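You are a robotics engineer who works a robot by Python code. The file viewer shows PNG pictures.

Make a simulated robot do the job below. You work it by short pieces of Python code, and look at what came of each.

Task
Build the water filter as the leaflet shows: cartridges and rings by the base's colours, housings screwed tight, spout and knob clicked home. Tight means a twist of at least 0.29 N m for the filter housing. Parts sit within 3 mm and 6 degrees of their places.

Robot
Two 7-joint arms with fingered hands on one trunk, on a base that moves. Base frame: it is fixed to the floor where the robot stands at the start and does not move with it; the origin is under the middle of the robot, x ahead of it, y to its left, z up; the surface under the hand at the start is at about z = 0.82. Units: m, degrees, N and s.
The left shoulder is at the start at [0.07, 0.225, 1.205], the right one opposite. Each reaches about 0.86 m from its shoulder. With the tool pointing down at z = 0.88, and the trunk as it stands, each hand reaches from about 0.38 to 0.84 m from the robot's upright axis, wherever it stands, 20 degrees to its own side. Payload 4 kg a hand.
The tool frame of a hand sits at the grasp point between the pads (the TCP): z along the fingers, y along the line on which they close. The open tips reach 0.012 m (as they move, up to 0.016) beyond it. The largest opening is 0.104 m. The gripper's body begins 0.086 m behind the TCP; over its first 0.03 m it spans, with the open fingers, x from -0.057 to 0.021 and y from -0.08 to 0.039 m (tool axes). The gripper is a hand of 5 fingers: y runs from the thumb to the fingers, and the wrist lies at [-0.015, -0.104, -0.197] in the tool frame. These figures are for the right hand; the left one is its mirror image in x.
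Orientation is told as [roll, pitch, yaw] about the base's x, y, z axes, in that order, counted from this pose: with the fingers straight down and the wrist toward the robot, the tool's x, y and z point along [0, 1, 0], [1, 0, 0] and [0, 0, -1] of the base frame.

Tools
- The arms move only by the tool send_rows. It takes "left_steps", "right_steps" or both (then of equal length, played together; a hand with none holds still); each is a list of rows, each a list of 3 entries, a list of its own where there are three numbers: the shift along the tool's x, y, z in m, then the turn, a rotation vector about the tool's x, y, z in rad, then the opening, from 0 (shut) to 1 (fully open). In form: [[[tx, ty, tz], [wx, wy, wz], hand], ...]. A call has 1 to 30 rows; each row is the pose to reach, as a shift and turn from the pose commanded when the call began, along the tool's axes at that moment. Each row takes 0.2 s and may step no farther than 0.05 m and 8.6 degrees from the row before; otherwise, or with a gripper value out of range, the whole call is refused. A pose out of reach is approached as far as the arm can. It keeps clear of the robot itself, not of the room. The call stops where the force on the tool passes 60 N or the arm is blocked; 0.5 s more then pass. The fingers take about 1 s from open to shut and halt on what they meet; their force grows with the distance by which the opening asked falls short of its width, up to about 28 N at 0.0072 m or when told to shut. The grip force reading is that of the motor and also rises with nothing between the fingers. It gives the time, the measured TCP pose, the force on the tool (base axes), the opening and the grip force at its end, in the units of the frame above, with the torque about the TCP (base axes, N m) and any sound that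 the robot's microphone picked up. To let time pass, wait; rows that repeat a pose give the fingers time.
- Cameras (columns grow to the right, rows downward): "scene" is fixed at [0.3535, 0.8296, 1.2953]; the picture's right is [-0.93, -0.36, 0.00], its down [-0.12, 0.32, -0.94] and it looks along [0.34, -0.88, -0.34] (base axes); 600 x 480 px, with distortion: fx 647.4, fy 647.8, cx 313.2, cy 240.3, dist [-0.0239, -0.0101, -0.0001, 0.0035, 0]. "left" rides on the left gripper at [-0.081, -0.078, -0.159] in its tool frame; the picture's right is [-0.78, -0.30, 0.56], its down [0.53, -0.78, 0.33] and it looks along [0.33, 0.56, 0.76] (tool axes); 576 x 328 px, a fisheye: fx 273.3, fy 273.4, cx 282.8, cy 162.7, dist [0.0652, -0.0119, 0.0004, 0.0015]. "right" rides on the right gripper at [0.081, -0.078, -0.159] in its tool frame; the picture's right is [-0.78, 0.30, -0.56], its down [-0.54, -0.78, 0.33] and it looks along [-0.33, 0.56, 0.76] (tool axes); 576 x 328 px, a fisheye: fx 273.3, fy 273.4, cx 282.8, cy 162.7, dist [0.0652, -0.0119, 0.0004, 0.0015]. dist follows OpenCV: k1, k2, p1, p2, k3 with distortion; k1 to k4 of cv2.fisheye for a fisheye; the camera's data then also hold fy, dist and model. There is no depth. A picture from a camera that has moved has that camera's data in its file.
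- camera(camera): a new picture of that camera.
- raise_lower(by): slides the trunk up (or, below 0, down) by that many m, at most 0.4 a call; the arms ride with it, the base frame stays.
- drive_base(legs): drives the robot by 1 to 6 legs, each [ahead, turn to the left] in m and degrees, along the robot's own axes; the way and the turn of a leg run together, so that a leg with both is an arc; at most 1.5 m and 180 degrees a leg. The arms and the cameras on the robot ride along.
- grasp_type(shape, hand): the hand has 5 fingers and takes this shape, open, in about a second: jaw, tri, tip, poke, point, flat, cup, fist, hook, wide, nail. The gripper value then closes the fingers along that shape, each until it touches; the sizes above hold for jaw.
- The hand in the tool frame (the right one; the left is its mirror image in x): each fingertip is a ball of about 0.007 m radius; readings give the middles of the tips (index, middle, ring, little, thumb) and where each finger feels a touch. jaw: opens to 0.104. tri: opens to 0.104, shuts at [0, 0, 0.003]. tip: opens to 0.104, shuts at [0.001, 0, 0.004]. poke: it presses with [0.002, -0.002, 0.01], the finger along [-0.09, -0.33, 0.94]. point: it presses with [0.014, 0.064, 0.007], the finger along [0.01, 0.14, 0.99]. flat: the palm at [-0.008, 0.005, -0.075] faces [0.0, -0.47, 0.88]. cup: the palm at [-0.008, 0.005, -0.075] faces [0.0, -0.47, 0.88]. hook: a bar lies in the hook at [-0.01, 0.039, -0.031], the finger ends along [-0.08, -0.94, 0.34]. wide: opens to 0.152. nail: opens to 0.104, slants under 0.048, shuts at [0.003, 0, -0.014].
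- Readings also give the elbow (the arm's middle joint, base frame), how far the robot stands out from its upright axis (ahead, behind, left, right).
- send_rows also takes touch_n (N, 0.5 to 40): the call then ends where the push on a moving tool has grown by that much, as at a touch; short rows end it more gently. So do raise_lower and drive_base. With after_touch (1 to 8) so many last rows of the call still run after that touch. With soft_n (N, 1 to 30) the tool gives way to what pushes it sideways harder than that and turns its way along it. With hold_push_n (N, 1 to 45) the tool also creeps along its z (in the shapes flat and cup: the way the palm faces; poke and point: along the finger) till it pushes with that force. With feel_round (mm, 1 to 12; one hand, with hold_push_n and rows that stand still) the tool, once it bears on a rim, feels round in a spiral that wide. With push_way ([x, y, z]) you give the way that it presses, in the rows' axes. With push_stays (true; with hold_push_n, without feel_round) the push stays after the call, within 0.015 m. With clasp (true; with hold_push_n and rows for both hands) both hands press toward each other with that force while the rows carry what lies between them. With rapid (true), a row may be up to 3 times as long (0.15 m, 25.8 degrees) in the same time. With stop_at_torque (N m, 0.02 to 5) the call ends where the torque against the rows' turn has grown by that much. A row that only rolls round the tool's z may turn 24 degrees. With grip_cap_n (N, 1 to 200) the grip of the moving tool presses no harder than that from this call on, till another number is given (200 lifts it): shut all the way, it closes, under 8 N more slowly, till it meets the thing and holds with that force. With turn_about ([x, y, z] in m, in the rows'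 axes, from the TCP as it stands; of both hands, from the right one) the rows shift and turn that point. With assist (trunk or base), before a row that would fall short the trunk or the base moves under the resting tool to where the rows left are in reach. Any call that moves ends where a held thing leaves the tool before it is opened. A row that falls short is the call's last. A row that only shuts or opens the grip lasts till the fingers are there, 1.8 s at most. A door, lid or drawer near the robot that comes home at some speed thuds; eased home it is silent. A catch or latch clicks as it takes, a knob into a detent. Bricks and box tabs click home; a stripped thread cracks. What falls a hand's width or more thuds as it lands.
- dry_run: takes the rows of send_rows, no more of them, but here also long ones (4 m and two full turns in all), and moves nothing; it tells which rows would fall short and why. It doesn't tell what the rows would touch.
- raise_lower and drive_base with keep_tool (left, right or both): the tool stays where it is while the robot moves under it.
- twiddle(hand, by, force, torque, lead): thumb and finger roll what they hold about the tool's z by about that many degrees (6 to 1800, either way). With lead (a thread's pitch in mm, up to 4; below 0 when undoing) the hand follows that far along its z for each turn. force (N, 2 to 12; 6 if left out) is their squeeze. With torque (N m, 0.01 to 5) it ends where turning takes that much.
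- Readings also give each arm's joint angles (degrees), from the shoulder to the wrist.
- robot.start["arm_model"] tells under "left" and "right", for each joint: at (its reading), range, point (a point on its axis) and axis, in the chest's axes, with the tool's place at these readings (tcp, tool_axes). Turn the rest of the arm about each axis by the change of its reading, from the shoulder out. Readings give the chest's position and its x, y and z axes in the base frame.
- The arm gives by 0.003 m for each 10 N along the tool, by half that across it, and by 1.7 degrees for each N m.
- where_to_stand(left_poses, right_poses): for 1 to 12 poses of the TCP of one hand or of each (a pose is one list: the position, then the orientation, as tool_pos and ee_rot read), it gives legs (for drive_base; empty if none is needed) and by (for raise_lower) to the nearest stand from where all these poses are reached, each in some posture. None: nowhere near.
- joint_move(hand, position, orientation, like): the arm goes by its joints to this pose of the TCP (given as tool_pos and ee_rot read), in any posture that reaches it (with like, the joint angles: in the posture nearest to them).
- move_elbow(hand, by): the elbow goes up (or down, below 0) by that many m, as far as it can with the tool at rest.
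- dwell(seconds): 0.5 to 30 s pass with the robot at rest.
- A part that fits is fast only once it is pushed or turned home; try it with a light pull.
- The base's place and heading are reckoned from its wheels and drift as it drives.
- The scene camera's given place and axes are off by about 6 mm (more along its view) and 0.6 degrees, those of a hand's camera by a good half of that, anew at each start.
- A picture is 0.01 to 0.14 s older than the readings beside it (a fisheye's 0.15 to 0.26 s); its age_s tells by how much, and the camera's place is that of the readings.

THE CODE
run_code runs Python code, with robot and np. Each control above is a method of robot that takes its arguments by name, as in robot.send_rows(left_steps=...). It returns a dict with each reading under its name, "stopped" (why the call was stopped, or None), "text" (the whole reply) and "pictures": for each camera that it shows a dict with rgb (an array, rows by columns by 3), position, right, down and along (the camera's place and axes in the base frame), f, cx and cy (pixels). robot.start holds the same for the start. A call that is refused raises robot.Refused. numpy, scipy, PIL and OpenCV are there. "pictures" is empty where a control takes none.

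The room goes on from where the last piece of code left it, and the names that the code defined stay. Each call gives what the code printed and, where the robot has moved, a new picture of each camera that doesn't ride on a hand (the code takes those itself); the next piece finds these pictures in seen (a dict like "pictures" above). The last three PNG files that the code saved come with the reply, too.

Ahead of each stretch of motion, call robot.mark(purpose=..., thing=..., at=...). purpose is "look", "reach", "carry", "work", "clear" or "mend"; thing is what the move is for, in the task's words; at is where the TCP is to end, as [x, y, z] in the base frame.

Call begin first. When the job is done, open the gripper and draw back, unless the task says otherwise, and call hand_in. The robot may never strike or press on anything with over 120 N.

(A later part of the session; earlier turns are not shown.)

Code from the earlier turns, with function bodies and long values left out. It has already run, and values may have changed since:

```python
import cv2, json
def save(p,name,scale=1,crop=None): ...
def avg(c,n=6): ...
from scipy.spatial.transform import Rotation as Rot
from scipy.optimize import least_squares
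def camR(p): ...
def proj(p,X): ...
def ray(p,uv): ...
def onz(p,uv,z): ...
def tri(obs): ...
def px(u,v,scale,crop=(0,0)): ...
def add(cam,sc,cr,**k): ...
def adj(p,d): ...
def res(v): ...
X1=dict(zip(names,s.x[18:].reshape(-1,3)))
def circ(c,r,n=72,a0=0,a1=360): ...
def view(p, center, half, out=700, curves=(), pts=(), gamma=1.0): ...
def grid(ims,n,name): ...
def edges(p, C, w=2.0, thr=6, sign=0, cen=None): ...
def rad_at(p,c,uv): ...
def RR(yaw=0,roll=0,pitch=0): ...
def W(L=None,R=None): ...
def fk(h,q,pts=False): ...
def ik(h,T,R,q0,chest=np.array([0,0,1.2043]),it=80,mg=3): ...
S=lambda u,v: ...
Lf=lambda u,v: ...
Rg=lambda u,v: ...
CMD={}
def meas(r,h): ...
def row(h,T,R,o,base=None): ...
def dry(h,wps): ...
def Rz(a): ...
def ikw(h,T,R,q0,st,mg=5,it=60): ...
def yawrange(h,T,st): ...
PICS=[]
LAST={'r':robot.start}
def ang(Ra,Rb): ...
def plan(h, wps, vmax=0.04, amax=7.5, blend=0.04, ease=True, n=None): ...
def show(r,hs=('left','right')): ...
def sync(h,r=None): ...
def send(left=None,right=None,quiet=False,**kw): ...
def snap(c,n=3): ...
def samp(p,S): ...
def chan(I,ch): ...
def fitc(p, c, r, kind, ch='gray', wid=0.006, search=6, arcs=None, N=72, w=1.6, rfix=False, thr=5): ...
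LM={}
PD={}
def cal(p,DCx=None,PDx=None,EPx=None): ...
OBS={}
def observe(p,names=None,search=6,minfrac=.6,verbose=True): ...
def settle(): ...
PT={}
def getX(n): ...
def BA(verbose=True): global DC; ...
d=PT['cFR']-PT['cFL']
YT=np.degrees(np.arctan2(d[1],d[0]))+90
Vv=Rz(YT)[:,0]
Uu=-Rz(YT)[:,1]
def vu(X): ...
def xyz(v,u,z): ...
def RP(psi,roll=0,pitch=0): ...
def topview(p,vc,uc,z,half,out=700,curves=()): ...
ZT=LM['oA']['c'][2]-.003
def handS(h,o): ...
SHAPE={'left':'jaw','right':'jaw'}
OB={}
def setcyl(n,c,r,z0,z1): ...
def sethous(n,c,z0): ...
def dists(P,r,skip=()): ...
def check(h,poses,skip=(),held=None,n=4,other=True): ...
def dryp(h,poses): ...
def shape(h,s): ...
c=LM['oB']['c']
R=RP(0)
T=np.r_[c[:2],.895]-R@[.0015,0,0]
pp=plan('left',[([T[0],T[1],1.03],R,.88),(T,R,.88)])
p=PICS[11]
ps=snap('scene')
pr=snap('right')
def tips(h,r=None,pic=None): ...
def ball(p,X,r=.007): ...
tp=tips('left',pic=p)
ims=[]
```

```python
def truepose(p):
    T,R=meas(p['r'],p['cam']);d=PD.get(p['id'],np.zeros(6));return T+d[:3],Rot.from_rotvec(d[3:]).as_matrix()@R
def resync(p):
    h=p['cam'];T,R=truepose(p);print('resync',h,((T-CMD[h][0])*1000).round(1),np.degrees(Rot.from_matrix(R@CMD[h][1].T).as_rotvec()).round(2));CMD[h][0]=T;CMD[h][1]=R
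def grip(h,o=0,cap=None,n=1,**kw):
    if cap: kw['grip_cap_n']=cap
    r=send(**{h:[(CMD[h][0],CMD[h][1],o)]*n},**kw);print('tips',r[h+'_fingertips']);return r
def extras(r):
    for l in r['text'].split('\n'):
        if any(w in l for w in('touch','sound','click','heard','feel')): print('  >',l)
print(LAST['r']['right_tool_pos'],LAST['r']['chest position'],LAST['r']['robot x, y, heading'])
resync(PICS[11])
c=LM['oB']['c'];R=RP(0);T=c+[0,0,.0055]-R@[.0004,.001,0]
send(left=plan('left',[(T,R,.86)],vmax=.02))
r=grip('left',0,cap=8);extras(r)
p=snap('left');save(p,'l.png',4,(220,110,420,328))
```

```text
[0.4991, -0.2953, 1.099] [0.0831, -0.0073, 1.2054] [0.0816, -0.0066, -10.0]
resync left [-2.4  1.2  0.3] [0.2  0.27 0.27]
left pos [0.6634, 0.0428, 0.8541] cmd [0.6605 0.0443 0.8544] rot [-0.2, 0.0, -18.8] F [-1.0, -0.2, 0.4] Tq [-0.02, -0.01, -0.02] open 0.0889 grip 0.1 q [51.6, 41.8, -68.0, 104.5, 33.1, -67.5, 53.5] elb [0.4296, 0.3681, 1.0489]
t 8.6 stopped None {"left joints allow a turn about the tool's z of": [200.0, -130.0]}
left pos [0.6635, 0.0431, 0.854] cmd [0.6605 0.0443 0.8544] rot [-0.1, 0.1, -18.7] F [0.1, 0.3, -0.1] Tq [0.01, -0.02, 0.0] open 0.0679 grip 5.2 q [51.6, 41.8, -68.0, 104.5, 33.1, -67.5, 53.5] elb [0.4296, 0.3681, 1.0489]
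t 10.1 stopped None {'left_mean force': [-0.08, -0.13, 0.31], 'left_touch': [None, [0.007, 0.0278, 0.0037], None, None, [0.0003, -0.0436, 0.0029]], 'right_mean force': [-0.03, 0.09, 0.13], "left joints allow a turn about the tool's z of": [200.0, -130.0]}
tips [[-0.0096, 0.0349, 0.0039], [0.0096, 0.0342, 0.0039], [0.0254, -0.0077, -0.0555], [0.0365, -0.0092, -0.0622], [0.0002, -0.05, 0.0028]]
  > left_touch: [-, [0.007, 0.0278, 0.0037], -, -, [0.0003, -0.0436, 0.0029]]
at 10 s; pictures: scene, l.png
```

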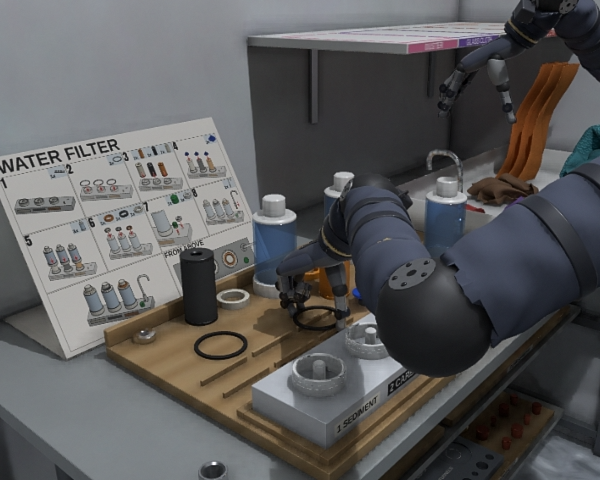

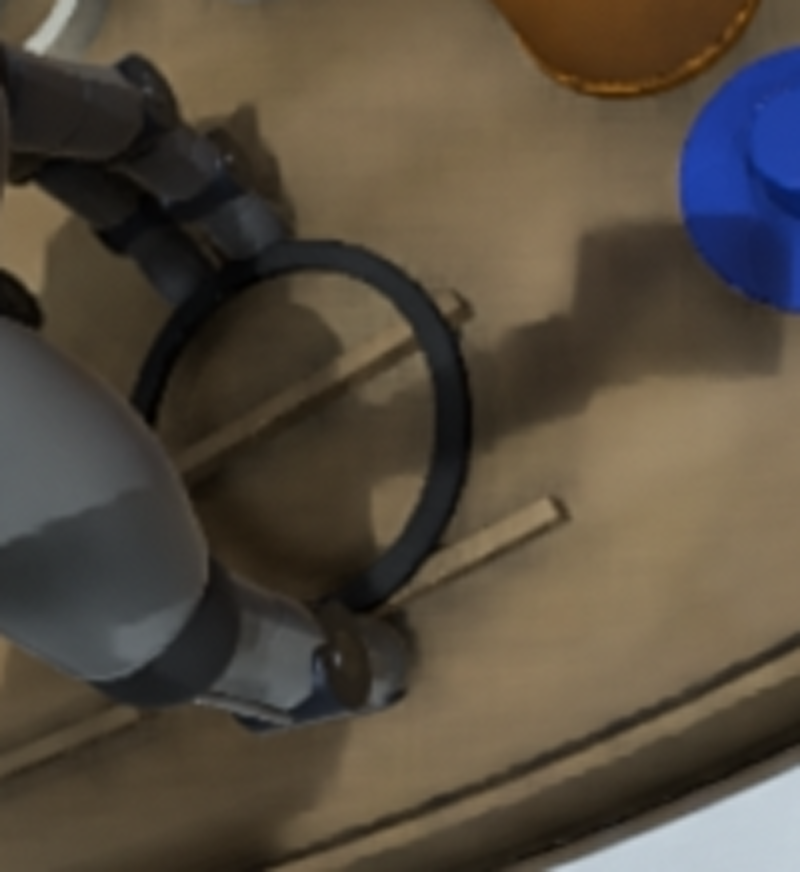

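```python
LM['oB']['gone']=True
robot.mark(purpose='carry',thing='O-ring to the middle thread of the base',at=[.552,.150,.89])
T0=CMD['left'][0].copy()
r=send(left=plan('left',[(T0+[0,0,.02],None,0)],vmax=.01));r=settle();print(r['left_touch'],r['left_fingertips'],r['left_gripper_force'])
p=snap('left');observe(p,['hole','cap1','cap2','cartO']);BA(False);print(PD[p['id']]*1000)
ps=snap('scene')
def fit3(qs,c,r,kind='dark',wid=.006,n0=None,arcs=None,w=2.5,ch='gray',rfix=True,thr=5,prior=None):
    # fit a circle's centre and tilt in several cameras
    c=np.array(c,float);x=np.r_[c,0,0,r] if n0 is None else np.r_[c,n0,r];x0=x.copy();a=np.radians(np.arange(0,360,4))
    U=np.stack([np.cos(a),np.sin(a),0*a],1);Tn=np.stack([-np.sin(a),np.cos(a),0*a],1)
    def pts(x,dt=0): M=Rot.from_rotvec([x[3],x[4],0]).as_matrix();return x[:3]+(x[5]*U+dt*Tn)@M.T
    for it,ww in enumerate([w*2,w,1.5,1.2]):
        data=[]
        for q in qs:
            uv=proj(q,pts(x));t=proj(q,pts(x,1e-4))-uv;t/=np.linalg.norm(t,axis=1)[:,None];n=np.stack([t[:,1],-t[:,0]],1);n*=np.sign(np.sum(n*(uv-proj(q,x[:3])),1))[:,None]
            hw=max(.9,.5*wid*q['f']/np.linalg.norm(x[:3]-q['position']));s=np.arange(-ww,ww+.01,.1);S=uv[:,None]+s[None,:,None]*n[:,None]
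            f=lambda k:chan(samp(q,S+k*n[:,None]),ch)
            if kind in('dark','bright'):
                sg=1 if kind=='dark' else -1;v=np.minimum(sg*(f(hw+1)-f(hw-1)),sg*(f(-hw-1)-f(-hw+1)))
            else: v=(f(-.7)-f(.7))*(1 if kind=='in+' else -1)
            k=v.argmax(1);ok=(v.max(1)>thr)&(k>0)&(k<len(s)-1)
            if arcs and q['cam'] in arcs: ok&=np.any([((np.degrees(a)-a0)%360)<=(a1-a0) for a0,a1 in arcs[q['cam']]],0)
            data.append((q,uv+s[k][:,None]*n,n,ok))
        pr=np.array(prior if prior is not None else [.01,.01,.01,.2,.2,1e-5 if rfix else .002])
        F=lambda x:np.concatenate([np.sum((proj(q,pts(x))-E)*n,1)[ok] for q,E,n,ok in data])
        so=least_squares(lambda x:np.r_[F(x),(x-x0)/pr*.5],x,loss='soft_l1',f_scale=.4,x_scale=[.001,.001,.001,.02,.02,.001]);x=so.x
    print('fit3',x[:3],'tilt',np.degrees(x[3:5]).round(1),'r',x[5].round(4),'n',[d[3].sum() for d in data],'rms',np.median(np.abs(F(x))).round(2))
    return x,pts(x)
T,R=truepose(p);x,C=fit3([cal(p),cal(ps)],T+R@[-.001,-.0075,.004],.0343)
print('in tool',R.T@(x[:3]-T))
grid([view(cal(q),x[:3],.065,750,[C],gamma=.7) for q in (p,ps)],2,'a.png')
```

```text
left pos [0.6641, 0.0442, 0.8745] cmd [0.6605 0.0443 0.8744] rot [-0.2, -0.1, -18.9] F [0.0, 0.1, -0.1] Tq [0.01, 0.01, 0.0] open 0.0661 grip 7.5 q [54.2, 42.6, -68.0, 106.1, 35.5, -69.5, 53.4] elb [0.4316, 0.3696, 1.0637]
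t 11.4 stopped None {'left_touch': [[-0.0071, 0.0298, 0.0035], [0.0081, 0.0289, 0.0044], None, None, [-0.0012, -0.0426, 0.0023]], "left joints allow a turn about the tool's z of": [200.0, -130.0]}
[[-0.0062, 0.0307, 0.0038], [0.0086, 0.029, 0.0048], None, None, [-0.0009, -0.0423, 0.0024]] [[-0.0091, 0.0345, 0.0039], [0.0096, 0.0342, 0.0039], [0.0258, -0.0043, -0.0653], [0.0375, -0.0051, -0.0705], [0.0, -0.0474, 0.0028]] 8.3
15 left hole d=[-0.2 -0.9] r=6.8 f=0.83 | cap1 d=[ 0.  -0.9] r=21.1 f=0.96 | cap2 d=[ 0.1 -1.1] r=21.2 f=0.93 | cartO d=[-0.2 -0.5] r=7.9 f=0.93
[ 0.1137  0.4424 -0.0139  0.5421 -0.2403 -0.6849]
fit3 [0.6616 0.0454 0.8691] tilt [4.5 0. ] r 0.0343 n [np.int64(57), np.int64(68)] rms 0.23
in tool [-0.0001 -0.0027  0.0052]
at 12 s; pictures: scene, a.png
```

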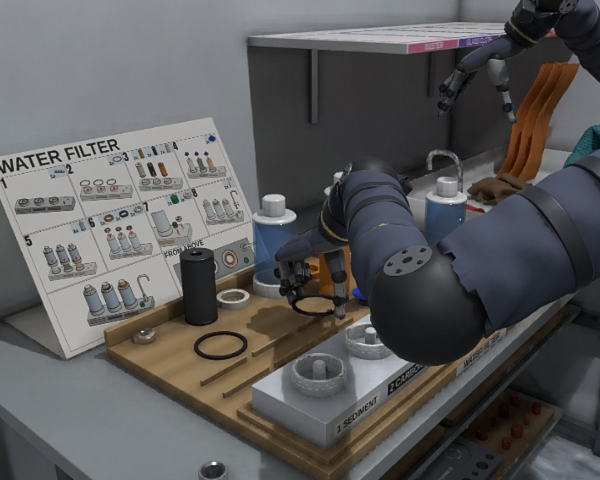

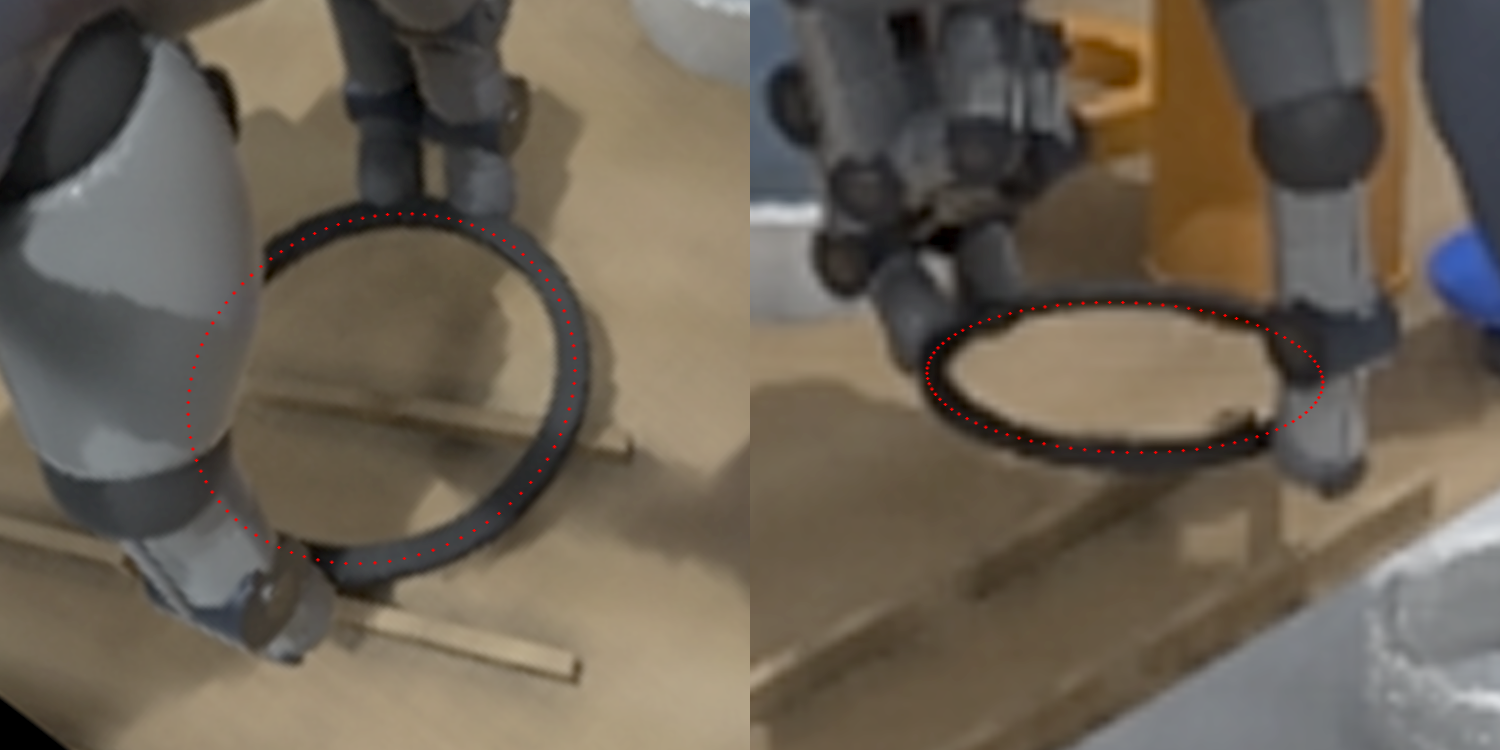

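```python
_chan=chan
def chan(I,ch):
    if ch=='red': return I[...,0]
    if ch=='lred': return 60*np.log(I[...,0].clip(0)+15)
    return _chan(I,ch)
def fitT(qs,c,R_,rc=.003,n0=(0,0),prior=(.01,.01,.01,.15,.15,1e-5),ch='red',thr=8,ws=(5,3,2,1.3),sign=1):
    # torus silhouette: inner and outer edges separately
    x=np.r_[c,n0,R_];x0=x.copy();a=np.radians(np.arange(0,360,4))
    U=np.stack([np.cos(a),np.sin(a),0*a],1);Tn=np.stack([-np.sin(a),np.cos(a),0*a],1)
    def pts(x,dt=0): M=Rot.from_rotvec([x[3],x[4],0]).as_matrix();return x[:3]+(x[5]*U+dt*Tn)@M.T
    def sil(q,x,sg):
        P=pts(x);Tt=pts(x,1.)-P;d=P-q['position'];m=np.cross(Tt,d);m/=np.linalg.norm(m,axis=1)[:,None];m*=np.sign(np.sum(m*(P-x[:3]),1))[:,None]
        return P+sg*rc*m,m
    for ww in ws:
        data=[]
        for q in qs:
            for sg in(1,-1):
                S3,m=sil(q,x,sg);uv=proj(q,S3);n=proj(q,S3+sg*1e-4*m)-uv;n/=np.linalg.norm(n,axis=1)[:,None]
                s=np.arange(-ww,ww+.01,.1);S=uv[:,None]+s[None,:,None]*n[:,None];f=lambda k:chan(samp(q,S+k*n[:,None]),ch)
                v=sign*(f(.7)-f(-.7));k=v.argmax(1);ok=(v.max(1)>thr)&(k>0)&(k<len(s)-1)
                data.append((q,sg,uv+s[k][:,None]*n,n,ok))
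        F=lambda x:np.concatenate([np.sum((proj(q,sil(q,x,sg)[0])-E)*n,1)[ok] for q,sg,E,n,ok in data])
        so=least_squares(lambda x:np.r_[F(x),(x-x0)/np.array(prior)*.7],x,loss='cauchy',f_scale=max(.4,ww/4),x_scale=[.001,.001,.001,.02,.02,.001]);x=so.x
    print('fitT',x[:3],'tilt',np.degrees(x[3:5]).round(1),'r',x[5].round(4),'n',[int(d[4].sum()) for d in data],'med',np.median(np.abs(F(x))).round(2))
    return x,[np.vstack([sil(q,x,1)[0],sil(q,x,-1)[0]]) for q in qs]
x,C=fitT([cal(p)],T+R@[0,-.005,.0035],.0343);print(R.T@(x[:3]-T))
x,C=fitT([cal(p),cal(ps)],T+R@[0,-.005,.0035],.0343);print(R.T@(x[:3]-T))
tp=tips('left',pic=p)
grid([view(cal(q),x[:3],.065,750,[c]+[ball(cal(q),tp[j]) for j in (0,1,4)],gamma=.7) for q,c in zip((p,ps),C)],2,'a.png')
```

```text
fitT [0.6612 0.0454 0.8699] tilt [ 2.4 -0.1] r 0.0343 n [52, 67] med 0.16
[-0.0003 -0.0031  0.0045]
fitT [0.6611 0.0454 0.8699] tilt [ 2.7 -0.2] r 0.0343 n [50, 66, 59, 70] med 0.27
[-0.0003 -0.0032  0.0045]
at 12 s; pictures: a.png
```

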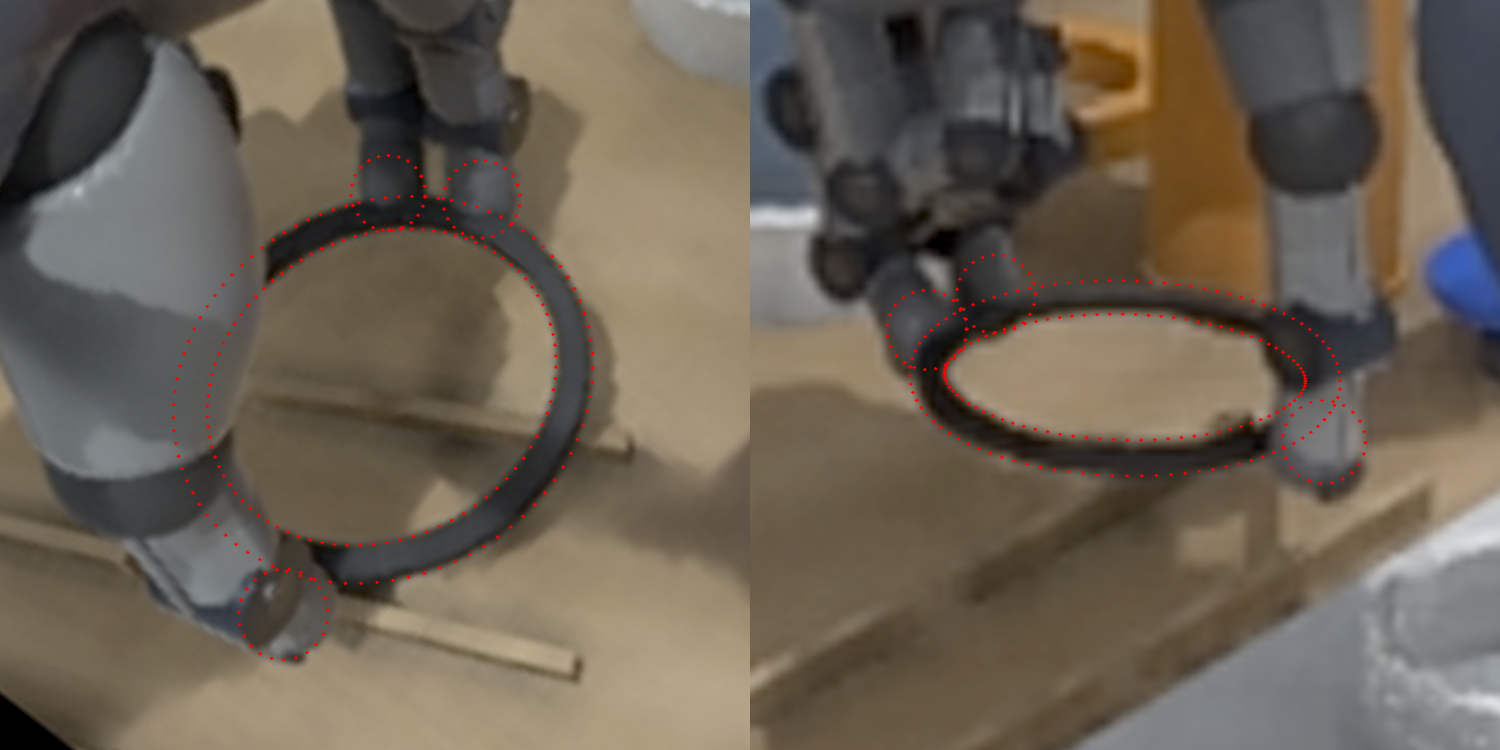

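```python
HELD={}
def sethold(h,p,x):
    T,R=truepose(p);HELD[h]=(R.T@(x[:3]-T),R.T@Rot.from_rotvec([x[3],x[4],0]).as_matrix()[:,2]);print('held',HELD[h])
def level(h,R,k=1.):
    n=R@HELD[h][1];ax=np.cross(n,[0,0,1]);return Rot.from_rotvec(k*ax).as_matrix()@R
def at(h,X,R): return np.asarray(X,float)-R@HELD[h][0]
sethold('left',p,x)
CMD['left'][0]=CMD['left'][0]+[.0025,-.0005,0]
c=LM['p2']['c'];R=level('left',RP(-25),.8)
T=at('left',[c[0],c[1],.912],R)
pp=plan('left',[(CMD['left'][0]+[-.01,.01,.065],None),(T+[0,0,.025],R),(T,R)],vmax=.035,blend=.03);check('left',pp)
if dryp('left',pp):
    send(left=pp);r=settle();print(r['left_touch'],r['left_fingertips'])
    p=snap('left');ps=snap('scene');observe(p,['p3','hole','cap1','cap2','cartO','p2']);save(p,'l.png',2.5)
```

```text
held (array([-0.0003, -0.0032,  0.0045]), array([-0.0489,  0.0123, -0.9987]))
clearance [('p2', -2, 'row7', 's5'), ('base', 24, 'row7', 's5'), ('hA', 46, 'row0', 's4'), ('p3', 53, 'row7', 's0')]
dry: every row is in reach
left pos [0.5487, 0.1491, 0.9176] cmd [0.5506 0.1487 0.9165] rot [-2.4, -0.9, -43.9] F [0.3, -0.2, -0.5] Tq [0.0, -0.01, 0.0] open 0.0661 grip 7.9 q [46.8, 76.0, -62.4, 128.6, 61.8, -48.3, 22.8] elb [0.3197, 0.5007, 1.1442]
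t 13.9 stopped None {'left_touch': [[-0.0082, 0.0297, 0.0047], [0.0082, 0.0287, 0.0034], None, None, [-0.0011, -0.0428, 0.0026]], "left joints allow a turn about the tool's z of": [200.0, -130.0]}
[[-0.007, 0.0302, 0.0049], [0.0076, 0.0286, 0.0042], None, None, [-0.0005, -0.0432, 0.0032]] [[-0.0091, 0.0345, 0.0039], [0.0096, 0.0342, 0.0039], [0.0258, -0.0043, -0.0653], [0.0375, -0.0051, -0.0705], [0.0, -0.0474, 0.0028]]
17 left p3 d=[-1.7  0.4] r=28.1 f=0.99 | hole d=[-0.6 -0.3] r=6.6 f=1.00 | cap1 d=[-1.2  0.1] r=21.1 f=0.65
at 14 s; pictures: scene, l.png
```

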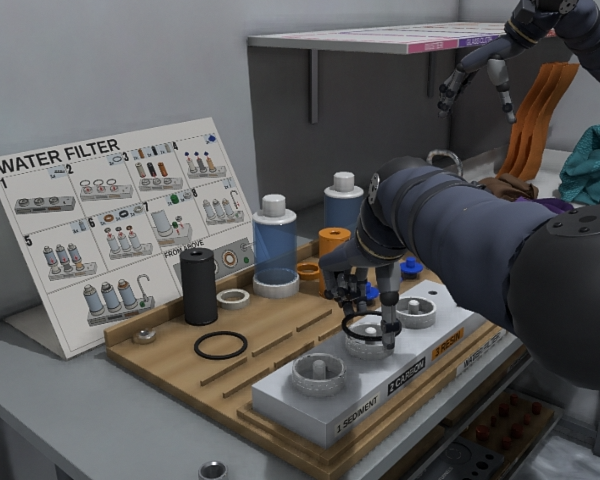

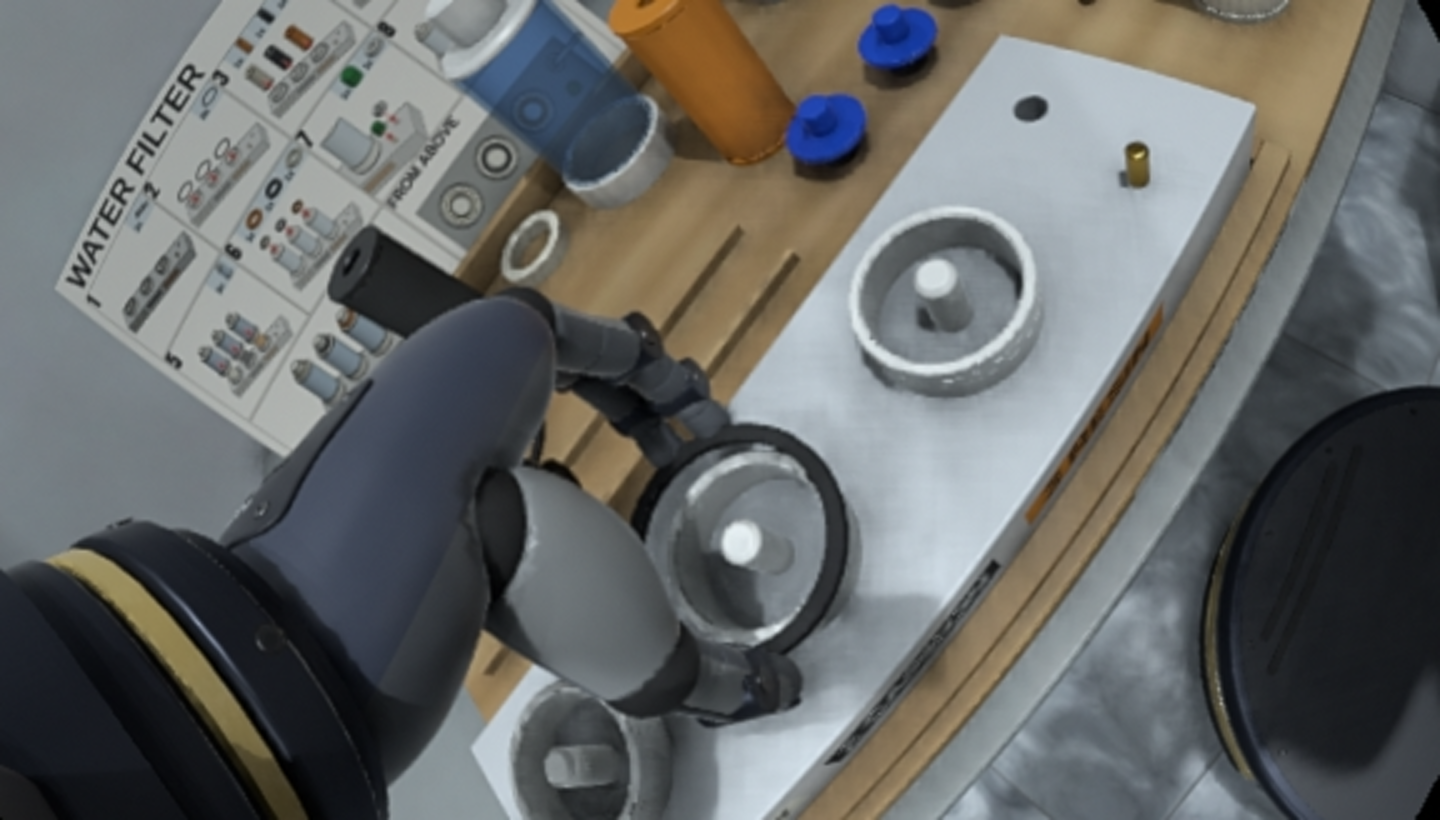

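```python
for n in ['p1T','p2T','p3T']:
    LM[n]=dict(c=PT.pop(n),r=.0058,kind='in+',w=2.)
def corner(p,n,search=4):
    q=cal(p);X=PT[n];dirs={'cFR':[(-Uu,Vv),(-Vv,Uu)],'cNR':[(-Uu,-Vv),(Vv,Uu)],'cFL':[(Uu,Vv),(-Vv,-Uu)],'cNL':[(Uu,-Vv),(Vv,-Uu)]}[n]
    d=np.zeros(2)
    for ww in(search,2):
        A=[];b=[]
        for t,o in dirs:
            P=X+np.linspace(.004,.028,14)[:,None]*t;uv=proj(q,P)+d;tt=proj(q,P+1e-4*t)+d-uv;tt/=np.linalg.norm(tt,axis=1)[:,None];nn=np.stack([tt[:,1],-tt[:,0]],1);nn*=np.sign(np.sum(nn*(proj(q,P+1e-4*o)+d-uv),1))[:,None]
            if uv.min()<3 or uv[:,0].max()>q['rgb'].shape[1]-4 or uv[:,1].max()>q['rgb'].shape[0]-4: return None
            s=np.arange(-ww,ww+.01,.1);S=uv[:,None]+s[None,:,None]*nn[:,None];v=samp(q,S-.7*nn[:,None])[...,2]-samp(q,S+.7*nn[:,None])[...,2]
            k=v.argmax(1)
            if np.median(v.max(1))<15 or np.std(s[k])>.45: return None
            A.append(nn.mean(0));b.append(np.median(s[k]))
        d=d+np.linalg.solve(np.array(A),b)
    OBS[(p['id'],n)]=proj(q,X)[0]+d;return d.round(1)
def obs(p,names,cs=('cFR','cNR','cFL'),**k):
    observe(p,names,**k);print('  corners',[(n,corner(p,n)) for n in cs])
obs(p,['p3','hole','p2T','p3T'])
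BA()
T,R=truepose(p);x,C=fitT([cal(p)],T+R@HELD['left'][0],.0343,prior=(.01,.01,.002,.05,.05,1e-5));print(R.T@(x[:3]-T),'off',(x[:2]-LM['p2']['c'][:2])*1000)
x2,C2=fitT([cal(p),cal(ps)],T+R@HELD['left'][0],.0343);print(R.T@(x2[:3]-T),'off',(x2[:2]-LM['p2']['c'][:2])*1000)
grid([view(cal(q),x[:3],.06,750,[c,circ(LM['p2']['c'],.0283),circ(LM['p2T']['c'],.0058,20)],gamma=.9) for q,c in zip((p,ps),C2)],2,'a.png')
```

```text
17 left p3 d=[-1.7  0.4] r=28.1 f=0.99 | hole d=[-0.6 -0.3] r=6.6 f=1.00
  corners [('cFR', array([ 0.4, -0.1])), ('cNR', array([ 1.2, -0. ])), ('cFL', array([ 1.4, -0.4]))]
cost 65.9 nobs 212 EP [-1.6942  0.9563  1.4696]
scene [  0.7   6.1  -7.1 -13.2  -6.8   2.8] sd [2.1 2.1 2.3 1.7 2.3 1.5]
left [ 0.3 -0.8 -4.1 -6.5 -0.7  1.9] sd [1.3 1.2 1.7 2.  1.8 2. ]
right [ 0.   0.1 -2.5 -3.4  4.8  0.4] sd [1.4 1.4 1.9 2.4 2.4 2.2]
pic 10 [-0.1 -0.2 -0.1 -0.7 -0.2 -0.6]
pic 11 [-0.4 -0.2  0.3 -0.1  0.3  0.2]
pic 15 [ 0.1  0.4 -0.2  0.6 -0.3 -0.6]
pic 17 [ 0.2  0.2  0.4  0.7 -0.4  0. ]
bad [(0, 'rO', [-0.8, -0.6])]
cFL[0.648, 0.2798, 0.878] cFR[0.5281, -0.0802, 0.8783] cNR[0.424, -0.0453, 0.8782] cap1[0.6139, -0.0455, 0.8581] cap1T[0.614, -0.0454, 0.8723] cap2[0.5932, -0.1073, 0.8581] cap2T[0.5932, -0.1073, 0.8718] cap3[0.5726, -0.169, 0.8581] cap3T[0.5727, -0.1689, 0.8723] cartK[0.8283, 0.0935, 0.9434] cartO[0.671, -0.0604, 0.9432] cartW[0.4277, -0.16, 0.9432] collar[0.8694, 0.1783, 0.8491] hA[0.7659, -0.0423, 0.9957] hB[0.7079, -0.2127, 0.9956] hC[0.533, -0.2446, 0.9955] hole[0.5078, -0.0363, 0.8784] oA[0.7604, 0.1552, 0.8404] oB[0.661, 0.0446, 0.8487] oC[0.6632, -0.3118, 0.8404] p1[0.579, 0.2458, 0.8986] p1T[0.5789, 0.2457, 0.9047] p2[0.5474, 0.1511, 0.8986] p2T[0.5474, 0.1511, 0.9047] p3[0.5155, 0.0566, 0.8986] p3T[0.5155, 0.0567, 0.9047] rK[0.3849, -0.2548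, 0.8461] rO[0.7401, -0.1165, 0.8502] rW[0.8089, 0.0284, 0.8502] stem[0.4632, -0.0055, 0.8944] sd p2 [1.2232 1.2041 1.8809]
fitT [0.5473 0.1529 0.9084] tilt [-0.6 -1.2] r 0.0343 n [57, 74] med 0.21
[ 0.002  -0.0038  0.0095] off [-0.048   1.8249]
fitT [0.5456 0.1534 0.9118] tilt [0.5 0.1] r 0.0343 n [53, 65, 70, 60] med 0.2
[ 0.001  -0.0053  0.0061] off [-1.8089  2.3027]
at 14 s; pictures: a.png
```

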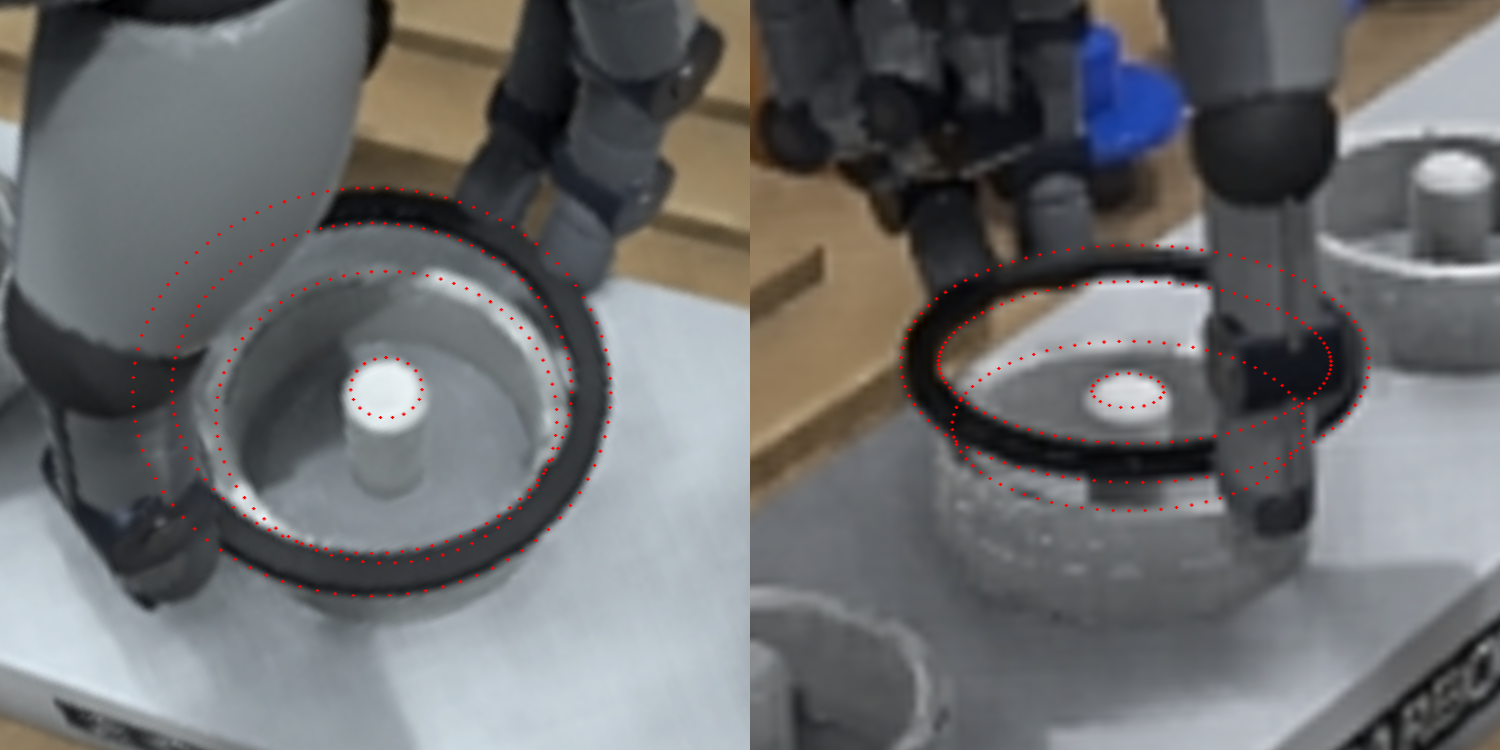

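```python
a=PICS[15]['rgb'];b=PICS[17]['rgb'];cr=(245,155,355,295)
m=np.stack([a[...,0],b[...,0],b[...,0]],-1)
ims=[cv2.resize(np.ascontiguousarray((255*(z[cr[1]:cr[3],cr[0]:cr[2]]/255.)**.7).astype(np.uint8)),None,fx=5.5,fy=5.5,interpolation=cv2.INTER_CUBIC) for z in (a,b,m)]
grid(ims,3,'a.png')
for pp_ in (PICS[15],PICS[17]):
    T,R=truepose(pp_)
    for rr in (.0343,):
        x_,_=fitT([cal(pp_)],T+R@HELD['left'][0],rr,prior=(.01,.01,.0002,.05,.05,.002));print(R.T@(x_[:3]-T))
```

```text
fitT [0.6607 0.0458 0.8697] tilt [ 2.1 -0.6] r 0.0342 n [53, 71] med 0.16
[-0.     -0.0037  0.0045]
fitT [0.5437 0.1521 0.9135] tilt [-1.5 -4. ] r 0.0323 n [55, 73] med 0.27
[-0.0012 -0.0058  0.0045]
at 14 s; pictures: a.png
```

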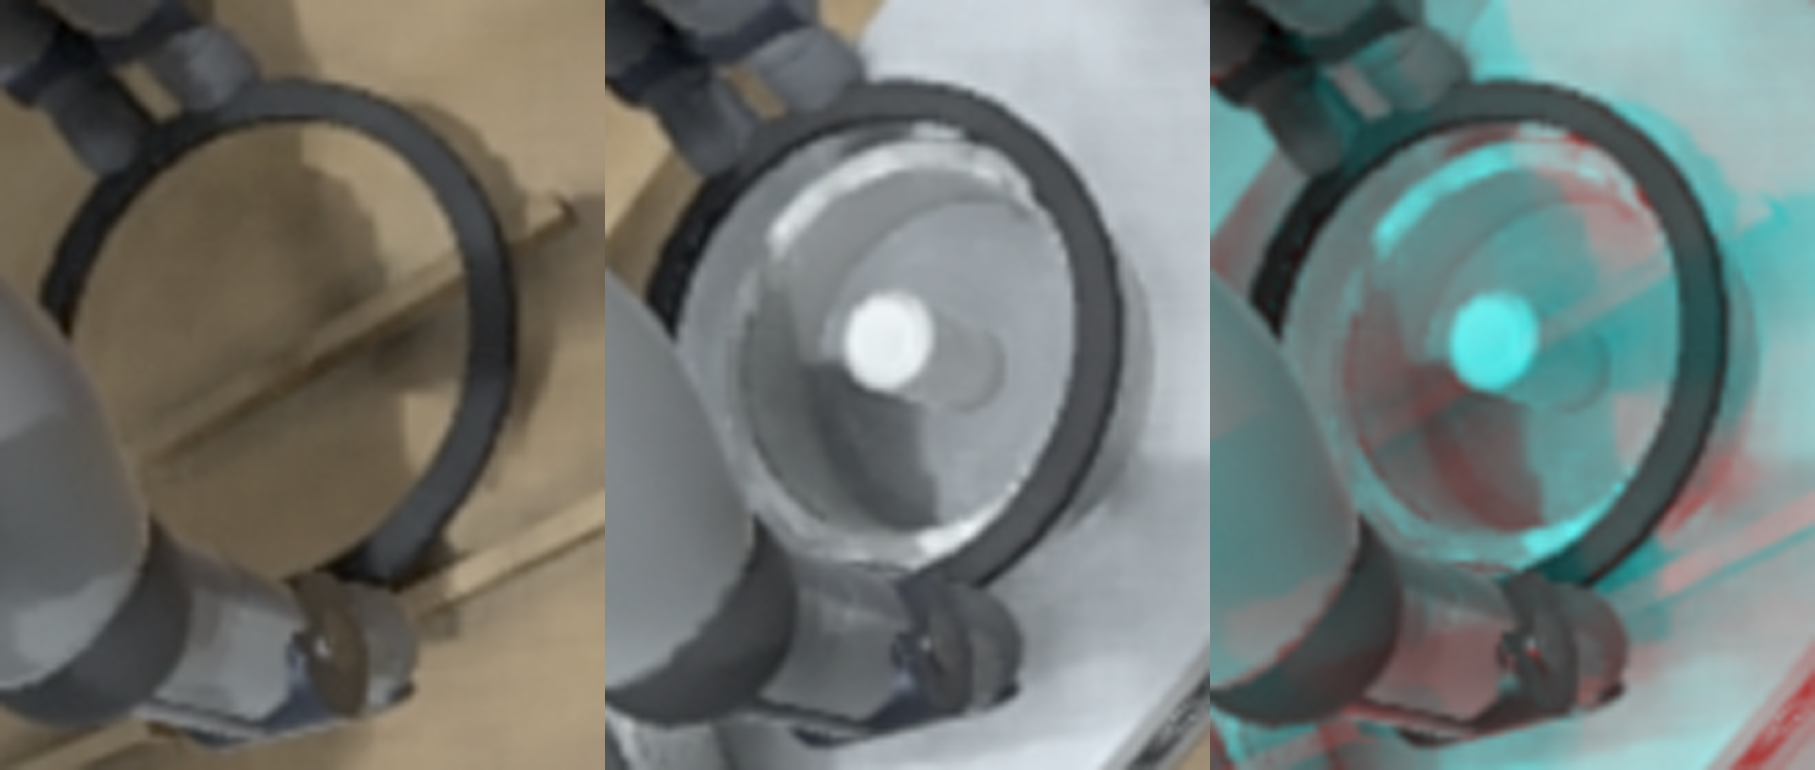

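```python
def handmask(p):
    h=p['cam'];q=cal(p);T,R=truepose(p);ft=np.array(p['r'][h+'_fingertips']);sg=-1 if h=='left' else 1
    M=np.zeros(p['rgb'].shape[:2],np.uint8);t=ft[4]
    chains=[[(t,.0095),(t+[0,-.001,-.016],.012),(np.array([-.001*sg,.55*t[1]-.022,-.04]),.0155),(np.array([0,.2*t[1]-.035,-.07]),.021)]]
    for j in (0,1):
        f=ft[j];chains.append([(f,.008),(np.array([f[0],f[1]+.008,-.013]),.011),(np.array([f[0],.6*f[1]+.024,-.035]),.012),(np.array([f[0],.042,-.07]),.016)])
    for ch in chains:
        for (a,ra),(b,rb) in zip(ch,ch[1:]):
            for s in np.linspace(0,1,6):
                X=T+R@(a+(b-a)*s);cv2.fillPoly(M,[proj(q,ball(q,X,ra+(rb-ra)*s)).round().astype(np.int32)],1)
    p['mask']=M;return M
def inmask(q,uv):
    H,W_=q['rgb'].shape[:2];out=(uv[:,0]<2)|(uv[:,1]<2)|(uv[:,0]>W_-3)|(uv[:,1]>H-3)
    if 'mask' not in q: return out
    return out|(q['mask'][np.clip(uv[:,1].round().astype(int),0,H-1),np.clip(uv[:,0].round().astype(int),0,W_-1)]>0)
import inspect
def fitT(qs,c,R_,rc=.003,n0=(0,0),prior=(.01,.01,.01,.15,.15,1e-5),ch='red',thr=8,ws=(5,3,2,1.3),sign=1):
    x=np.r_[c,n0,R_];x0=x.copy();a=np.radians(np.arange(0,360,4))
    U=np.stack([np.cos(a),np.sin(a),0*a],1);Tn=np.stack([-np.sin(a),np.cos(a),0*a],1)
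    def pts(x,dt=0): M=Rot.from_rotvec([x[3],x[4],0]).as_matrix();return x[:3]+(x[5]*U+dt*Tn)@M.T
    def sil(q,x,sg):
        P=pts(x);Tt=pts(x,1.)-P;d=P-q['position'];m=np.cross(Tt,d);m/=np.linalg.norm(m,axis=1)[:,None];m*=np.sign(np.sum(m*(P-x[:3]),1))[:,None]
        return P+sg*rc*m,m
    for ww in ws:
        data=[]
        for q in qs:
            for sg in(1,-1):
                S3,m=sil(q,x,sg);uv=proj(q,S3);n=proj(q,S3+sg*1e-4*m)-uv;n/=np.linalg.norm(n,axis=1)[:,None]
                s=np.arange(-ww,ww+.01,.1);S=uv[:,None]+s[None,:,None]*n[:,None];f=lambda k:chan(samp(q,S+k*n[:,None]),ch)
                v=sign*(f(.7)-f(-.7));k=v.argmax(1);E=uv+s[k][:,None]*n;ok=(v.max(1)>thr)&(k>0)&(k<len(s)-1)&~inmask(q,E)&~inmask(q,uv)
                data.append((q,sg,E,n,ok))
        F=lambda x:np.concatenate([np.sum((proj(q,sil(q,x,sg)[0])-E)*n,1)[ok] for q,sg,E,n,ok in data])
        so=least_squares(lambda x:np.r_[F(x),(x-x0)/np.array(prior)*.7],x,loss='cauchy',f_scale=max(.4,ww/4),x_scale=[.001,.001,.001,.02,.02,.001]);x=so.x
    print('fitT',x[:3],'tilt',np.degrees(x[3:5]).round(1),'r',x[5].round(4),'n',[int(d[4].sum()) for d in data],'med',np.median(np.abs(F(x))).round(2))
    return x,[np.vstack([sil(q,x,1)[0],sil(q,x,-1)[0]]) for q in qs]
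for pp_,ss in ((PICS[15],PICS[16]),(PICS[17],PICS[18])):
    M=handmask(pp_);T,R=truepose(pp_)
    x_,_=fitT([cal(pp_)],T+R@HELD['left'][0],.0343);print(R.T@(x_[:3]-T),(x_[:2]-LM['p2']['c'][:2])*1000)
    x_,_=fitT([cal(pp_),cal(ss)],T+R@HELD['left'][0],.0343);print(R.T@(x_[:3]-T),(x_[:2]-LM['p2']['c'][:2])*1000)
im=PICS[17]['rgb'].copy();im[M>0]=(im[M>0]*.6+np.array([0,80,0])).astype(np.uint8);save(im,'a.png',4,(170,100,400,328))
```

```text
fitT [0.6605 0.0458 0.8702] tilt [ 2.4 -0.1] r 0.0343 n [41, 57] med 0.15
[-0.     -0.0039  0.0041] [ 113.0916 -105.231 ]
fitT [0.6605 0.0459 0.8699] tilt [ 2.7 -0.2] r 0.0343 n [41, 56, 62, 71] med 0.25
[-0.     -0.0038  0.0043] [ 113.1632 -105.2068]
fitT [0.5462 0.1532 0.9104] tilt [-0.2 -0.3] r 0.0343 n [42, 59] med 0.15
[ 0.0014 -0.0047  0.0076] [-1.1208  2.1283]
fitT [0.5455 0.1534 0.9118] tilt [0.4 0.1] r 0.0343 n [42, 59, 71, 60] med 0.19
[ 0.001  -0.0054  0.0061] [-1.8425  2.3249]
at 14 s; pictures: a.png
```

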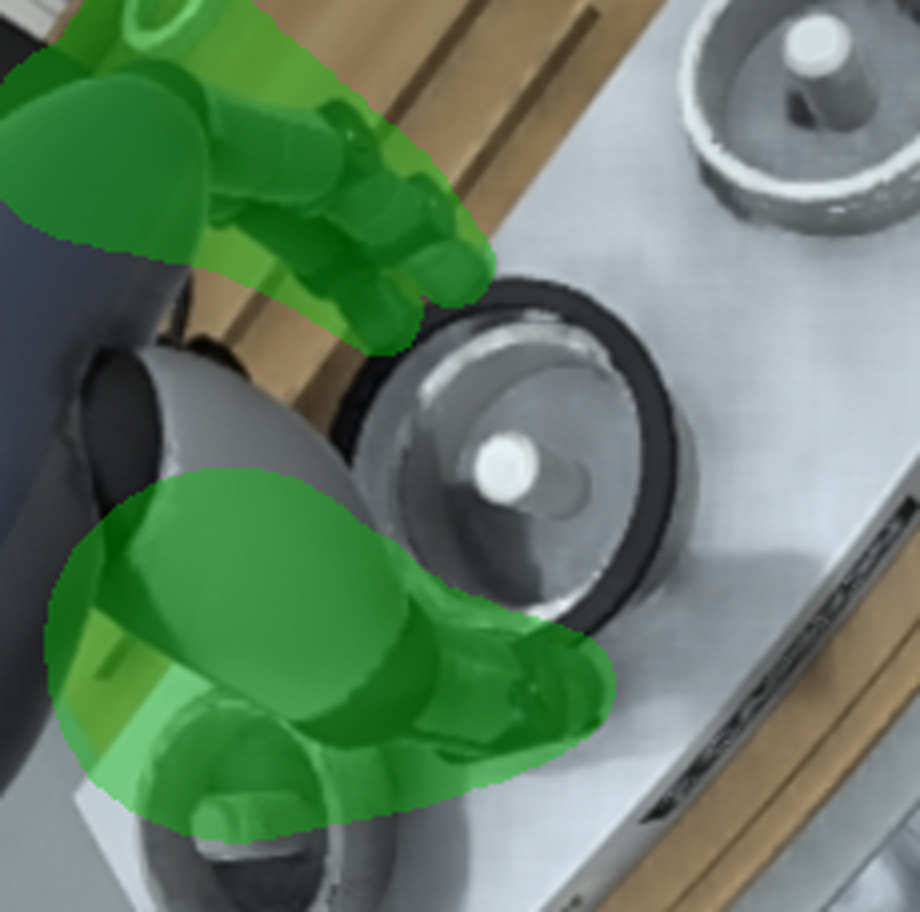

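```python
for p_ in PICS:
    if p_['cam']!='scene':
        T,R=meas(p_['r'],p_['cam']);print(p_['id'],p_['cam'],R.T@(p_['position']-T),R.T@p_['along'],R.T@p_['right'])
```

```text
1 left [-0.0798 -0.0764 -0.1585] [0.3314 0.5571 0.7614] [-0.7775 -0.2958  0.555 ]
2 right [ 0.082  -0.0776 -0.1592] [-0.3334  0.554   0.7629] [-0.7762  0.298  -0.5556]
3 right [ 0.0808 -0.0778 -0.1587] [-0.3329  0.5539  0.7631] [-0.7778  0.2963 -0.5544]
4 left [-0.082  -0.0782 -0.16  ] [0.3343 0.554  0.7624] [-0.7774 -0.2952  0.5555]
5 right [ 0.0816 -0.0779 -0.1597] [-0.3345  0.5562  0.7608] [-0.7777  0.293  -0.5562]
7 left [-0.082  -0.0782 -0.16  ] [0.3343 0.554  0.7624] [-0.7774 -0.2952  0.5555]
8 right [ 0.0816 -0.0779 -0.1597] [-0.3345  0.5562  0.7608] [-0.7777  0.293  -0.5562]
9 left [-0.0808 -0.077  -0.1596] [0.3351 0.5527 0.7631] [-0.7763 -0.2969  0.5561]
10 right [ 0.0818 -0.0772 -0.1595] [-0.335   0.5544  0.7618] [-0.7766  0.2953 -0.5565]
11 left [-0.0804 -0.0781 -0.1591] [0.3323 0.5566 0.7615] [-0.7761 -0.2973  0.556 ]
13 right [ 0.0818 -0.0788 -0.1593] [-0.335   0.5541  0.7621] [-0.7767  0.2954 -0.5563]
14 left [-0.0802 -0.0802 -0.1583] [0.3317 0.5577 0.7609] [-0.7771 -0.2956  0.5556]
15 left [-0.0817 -0.0784 -0.1595] [0.3349 0.5557 0.7608] [-0.7776 -0.2931  0.5562]
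17 left [-0.08   -0.0794 -0.1563] [0.3327 0.5563 0.7615] [-0.7768 -0.2962  0.5556]
at 14 s; pictures: none, as the robot has not moved
```

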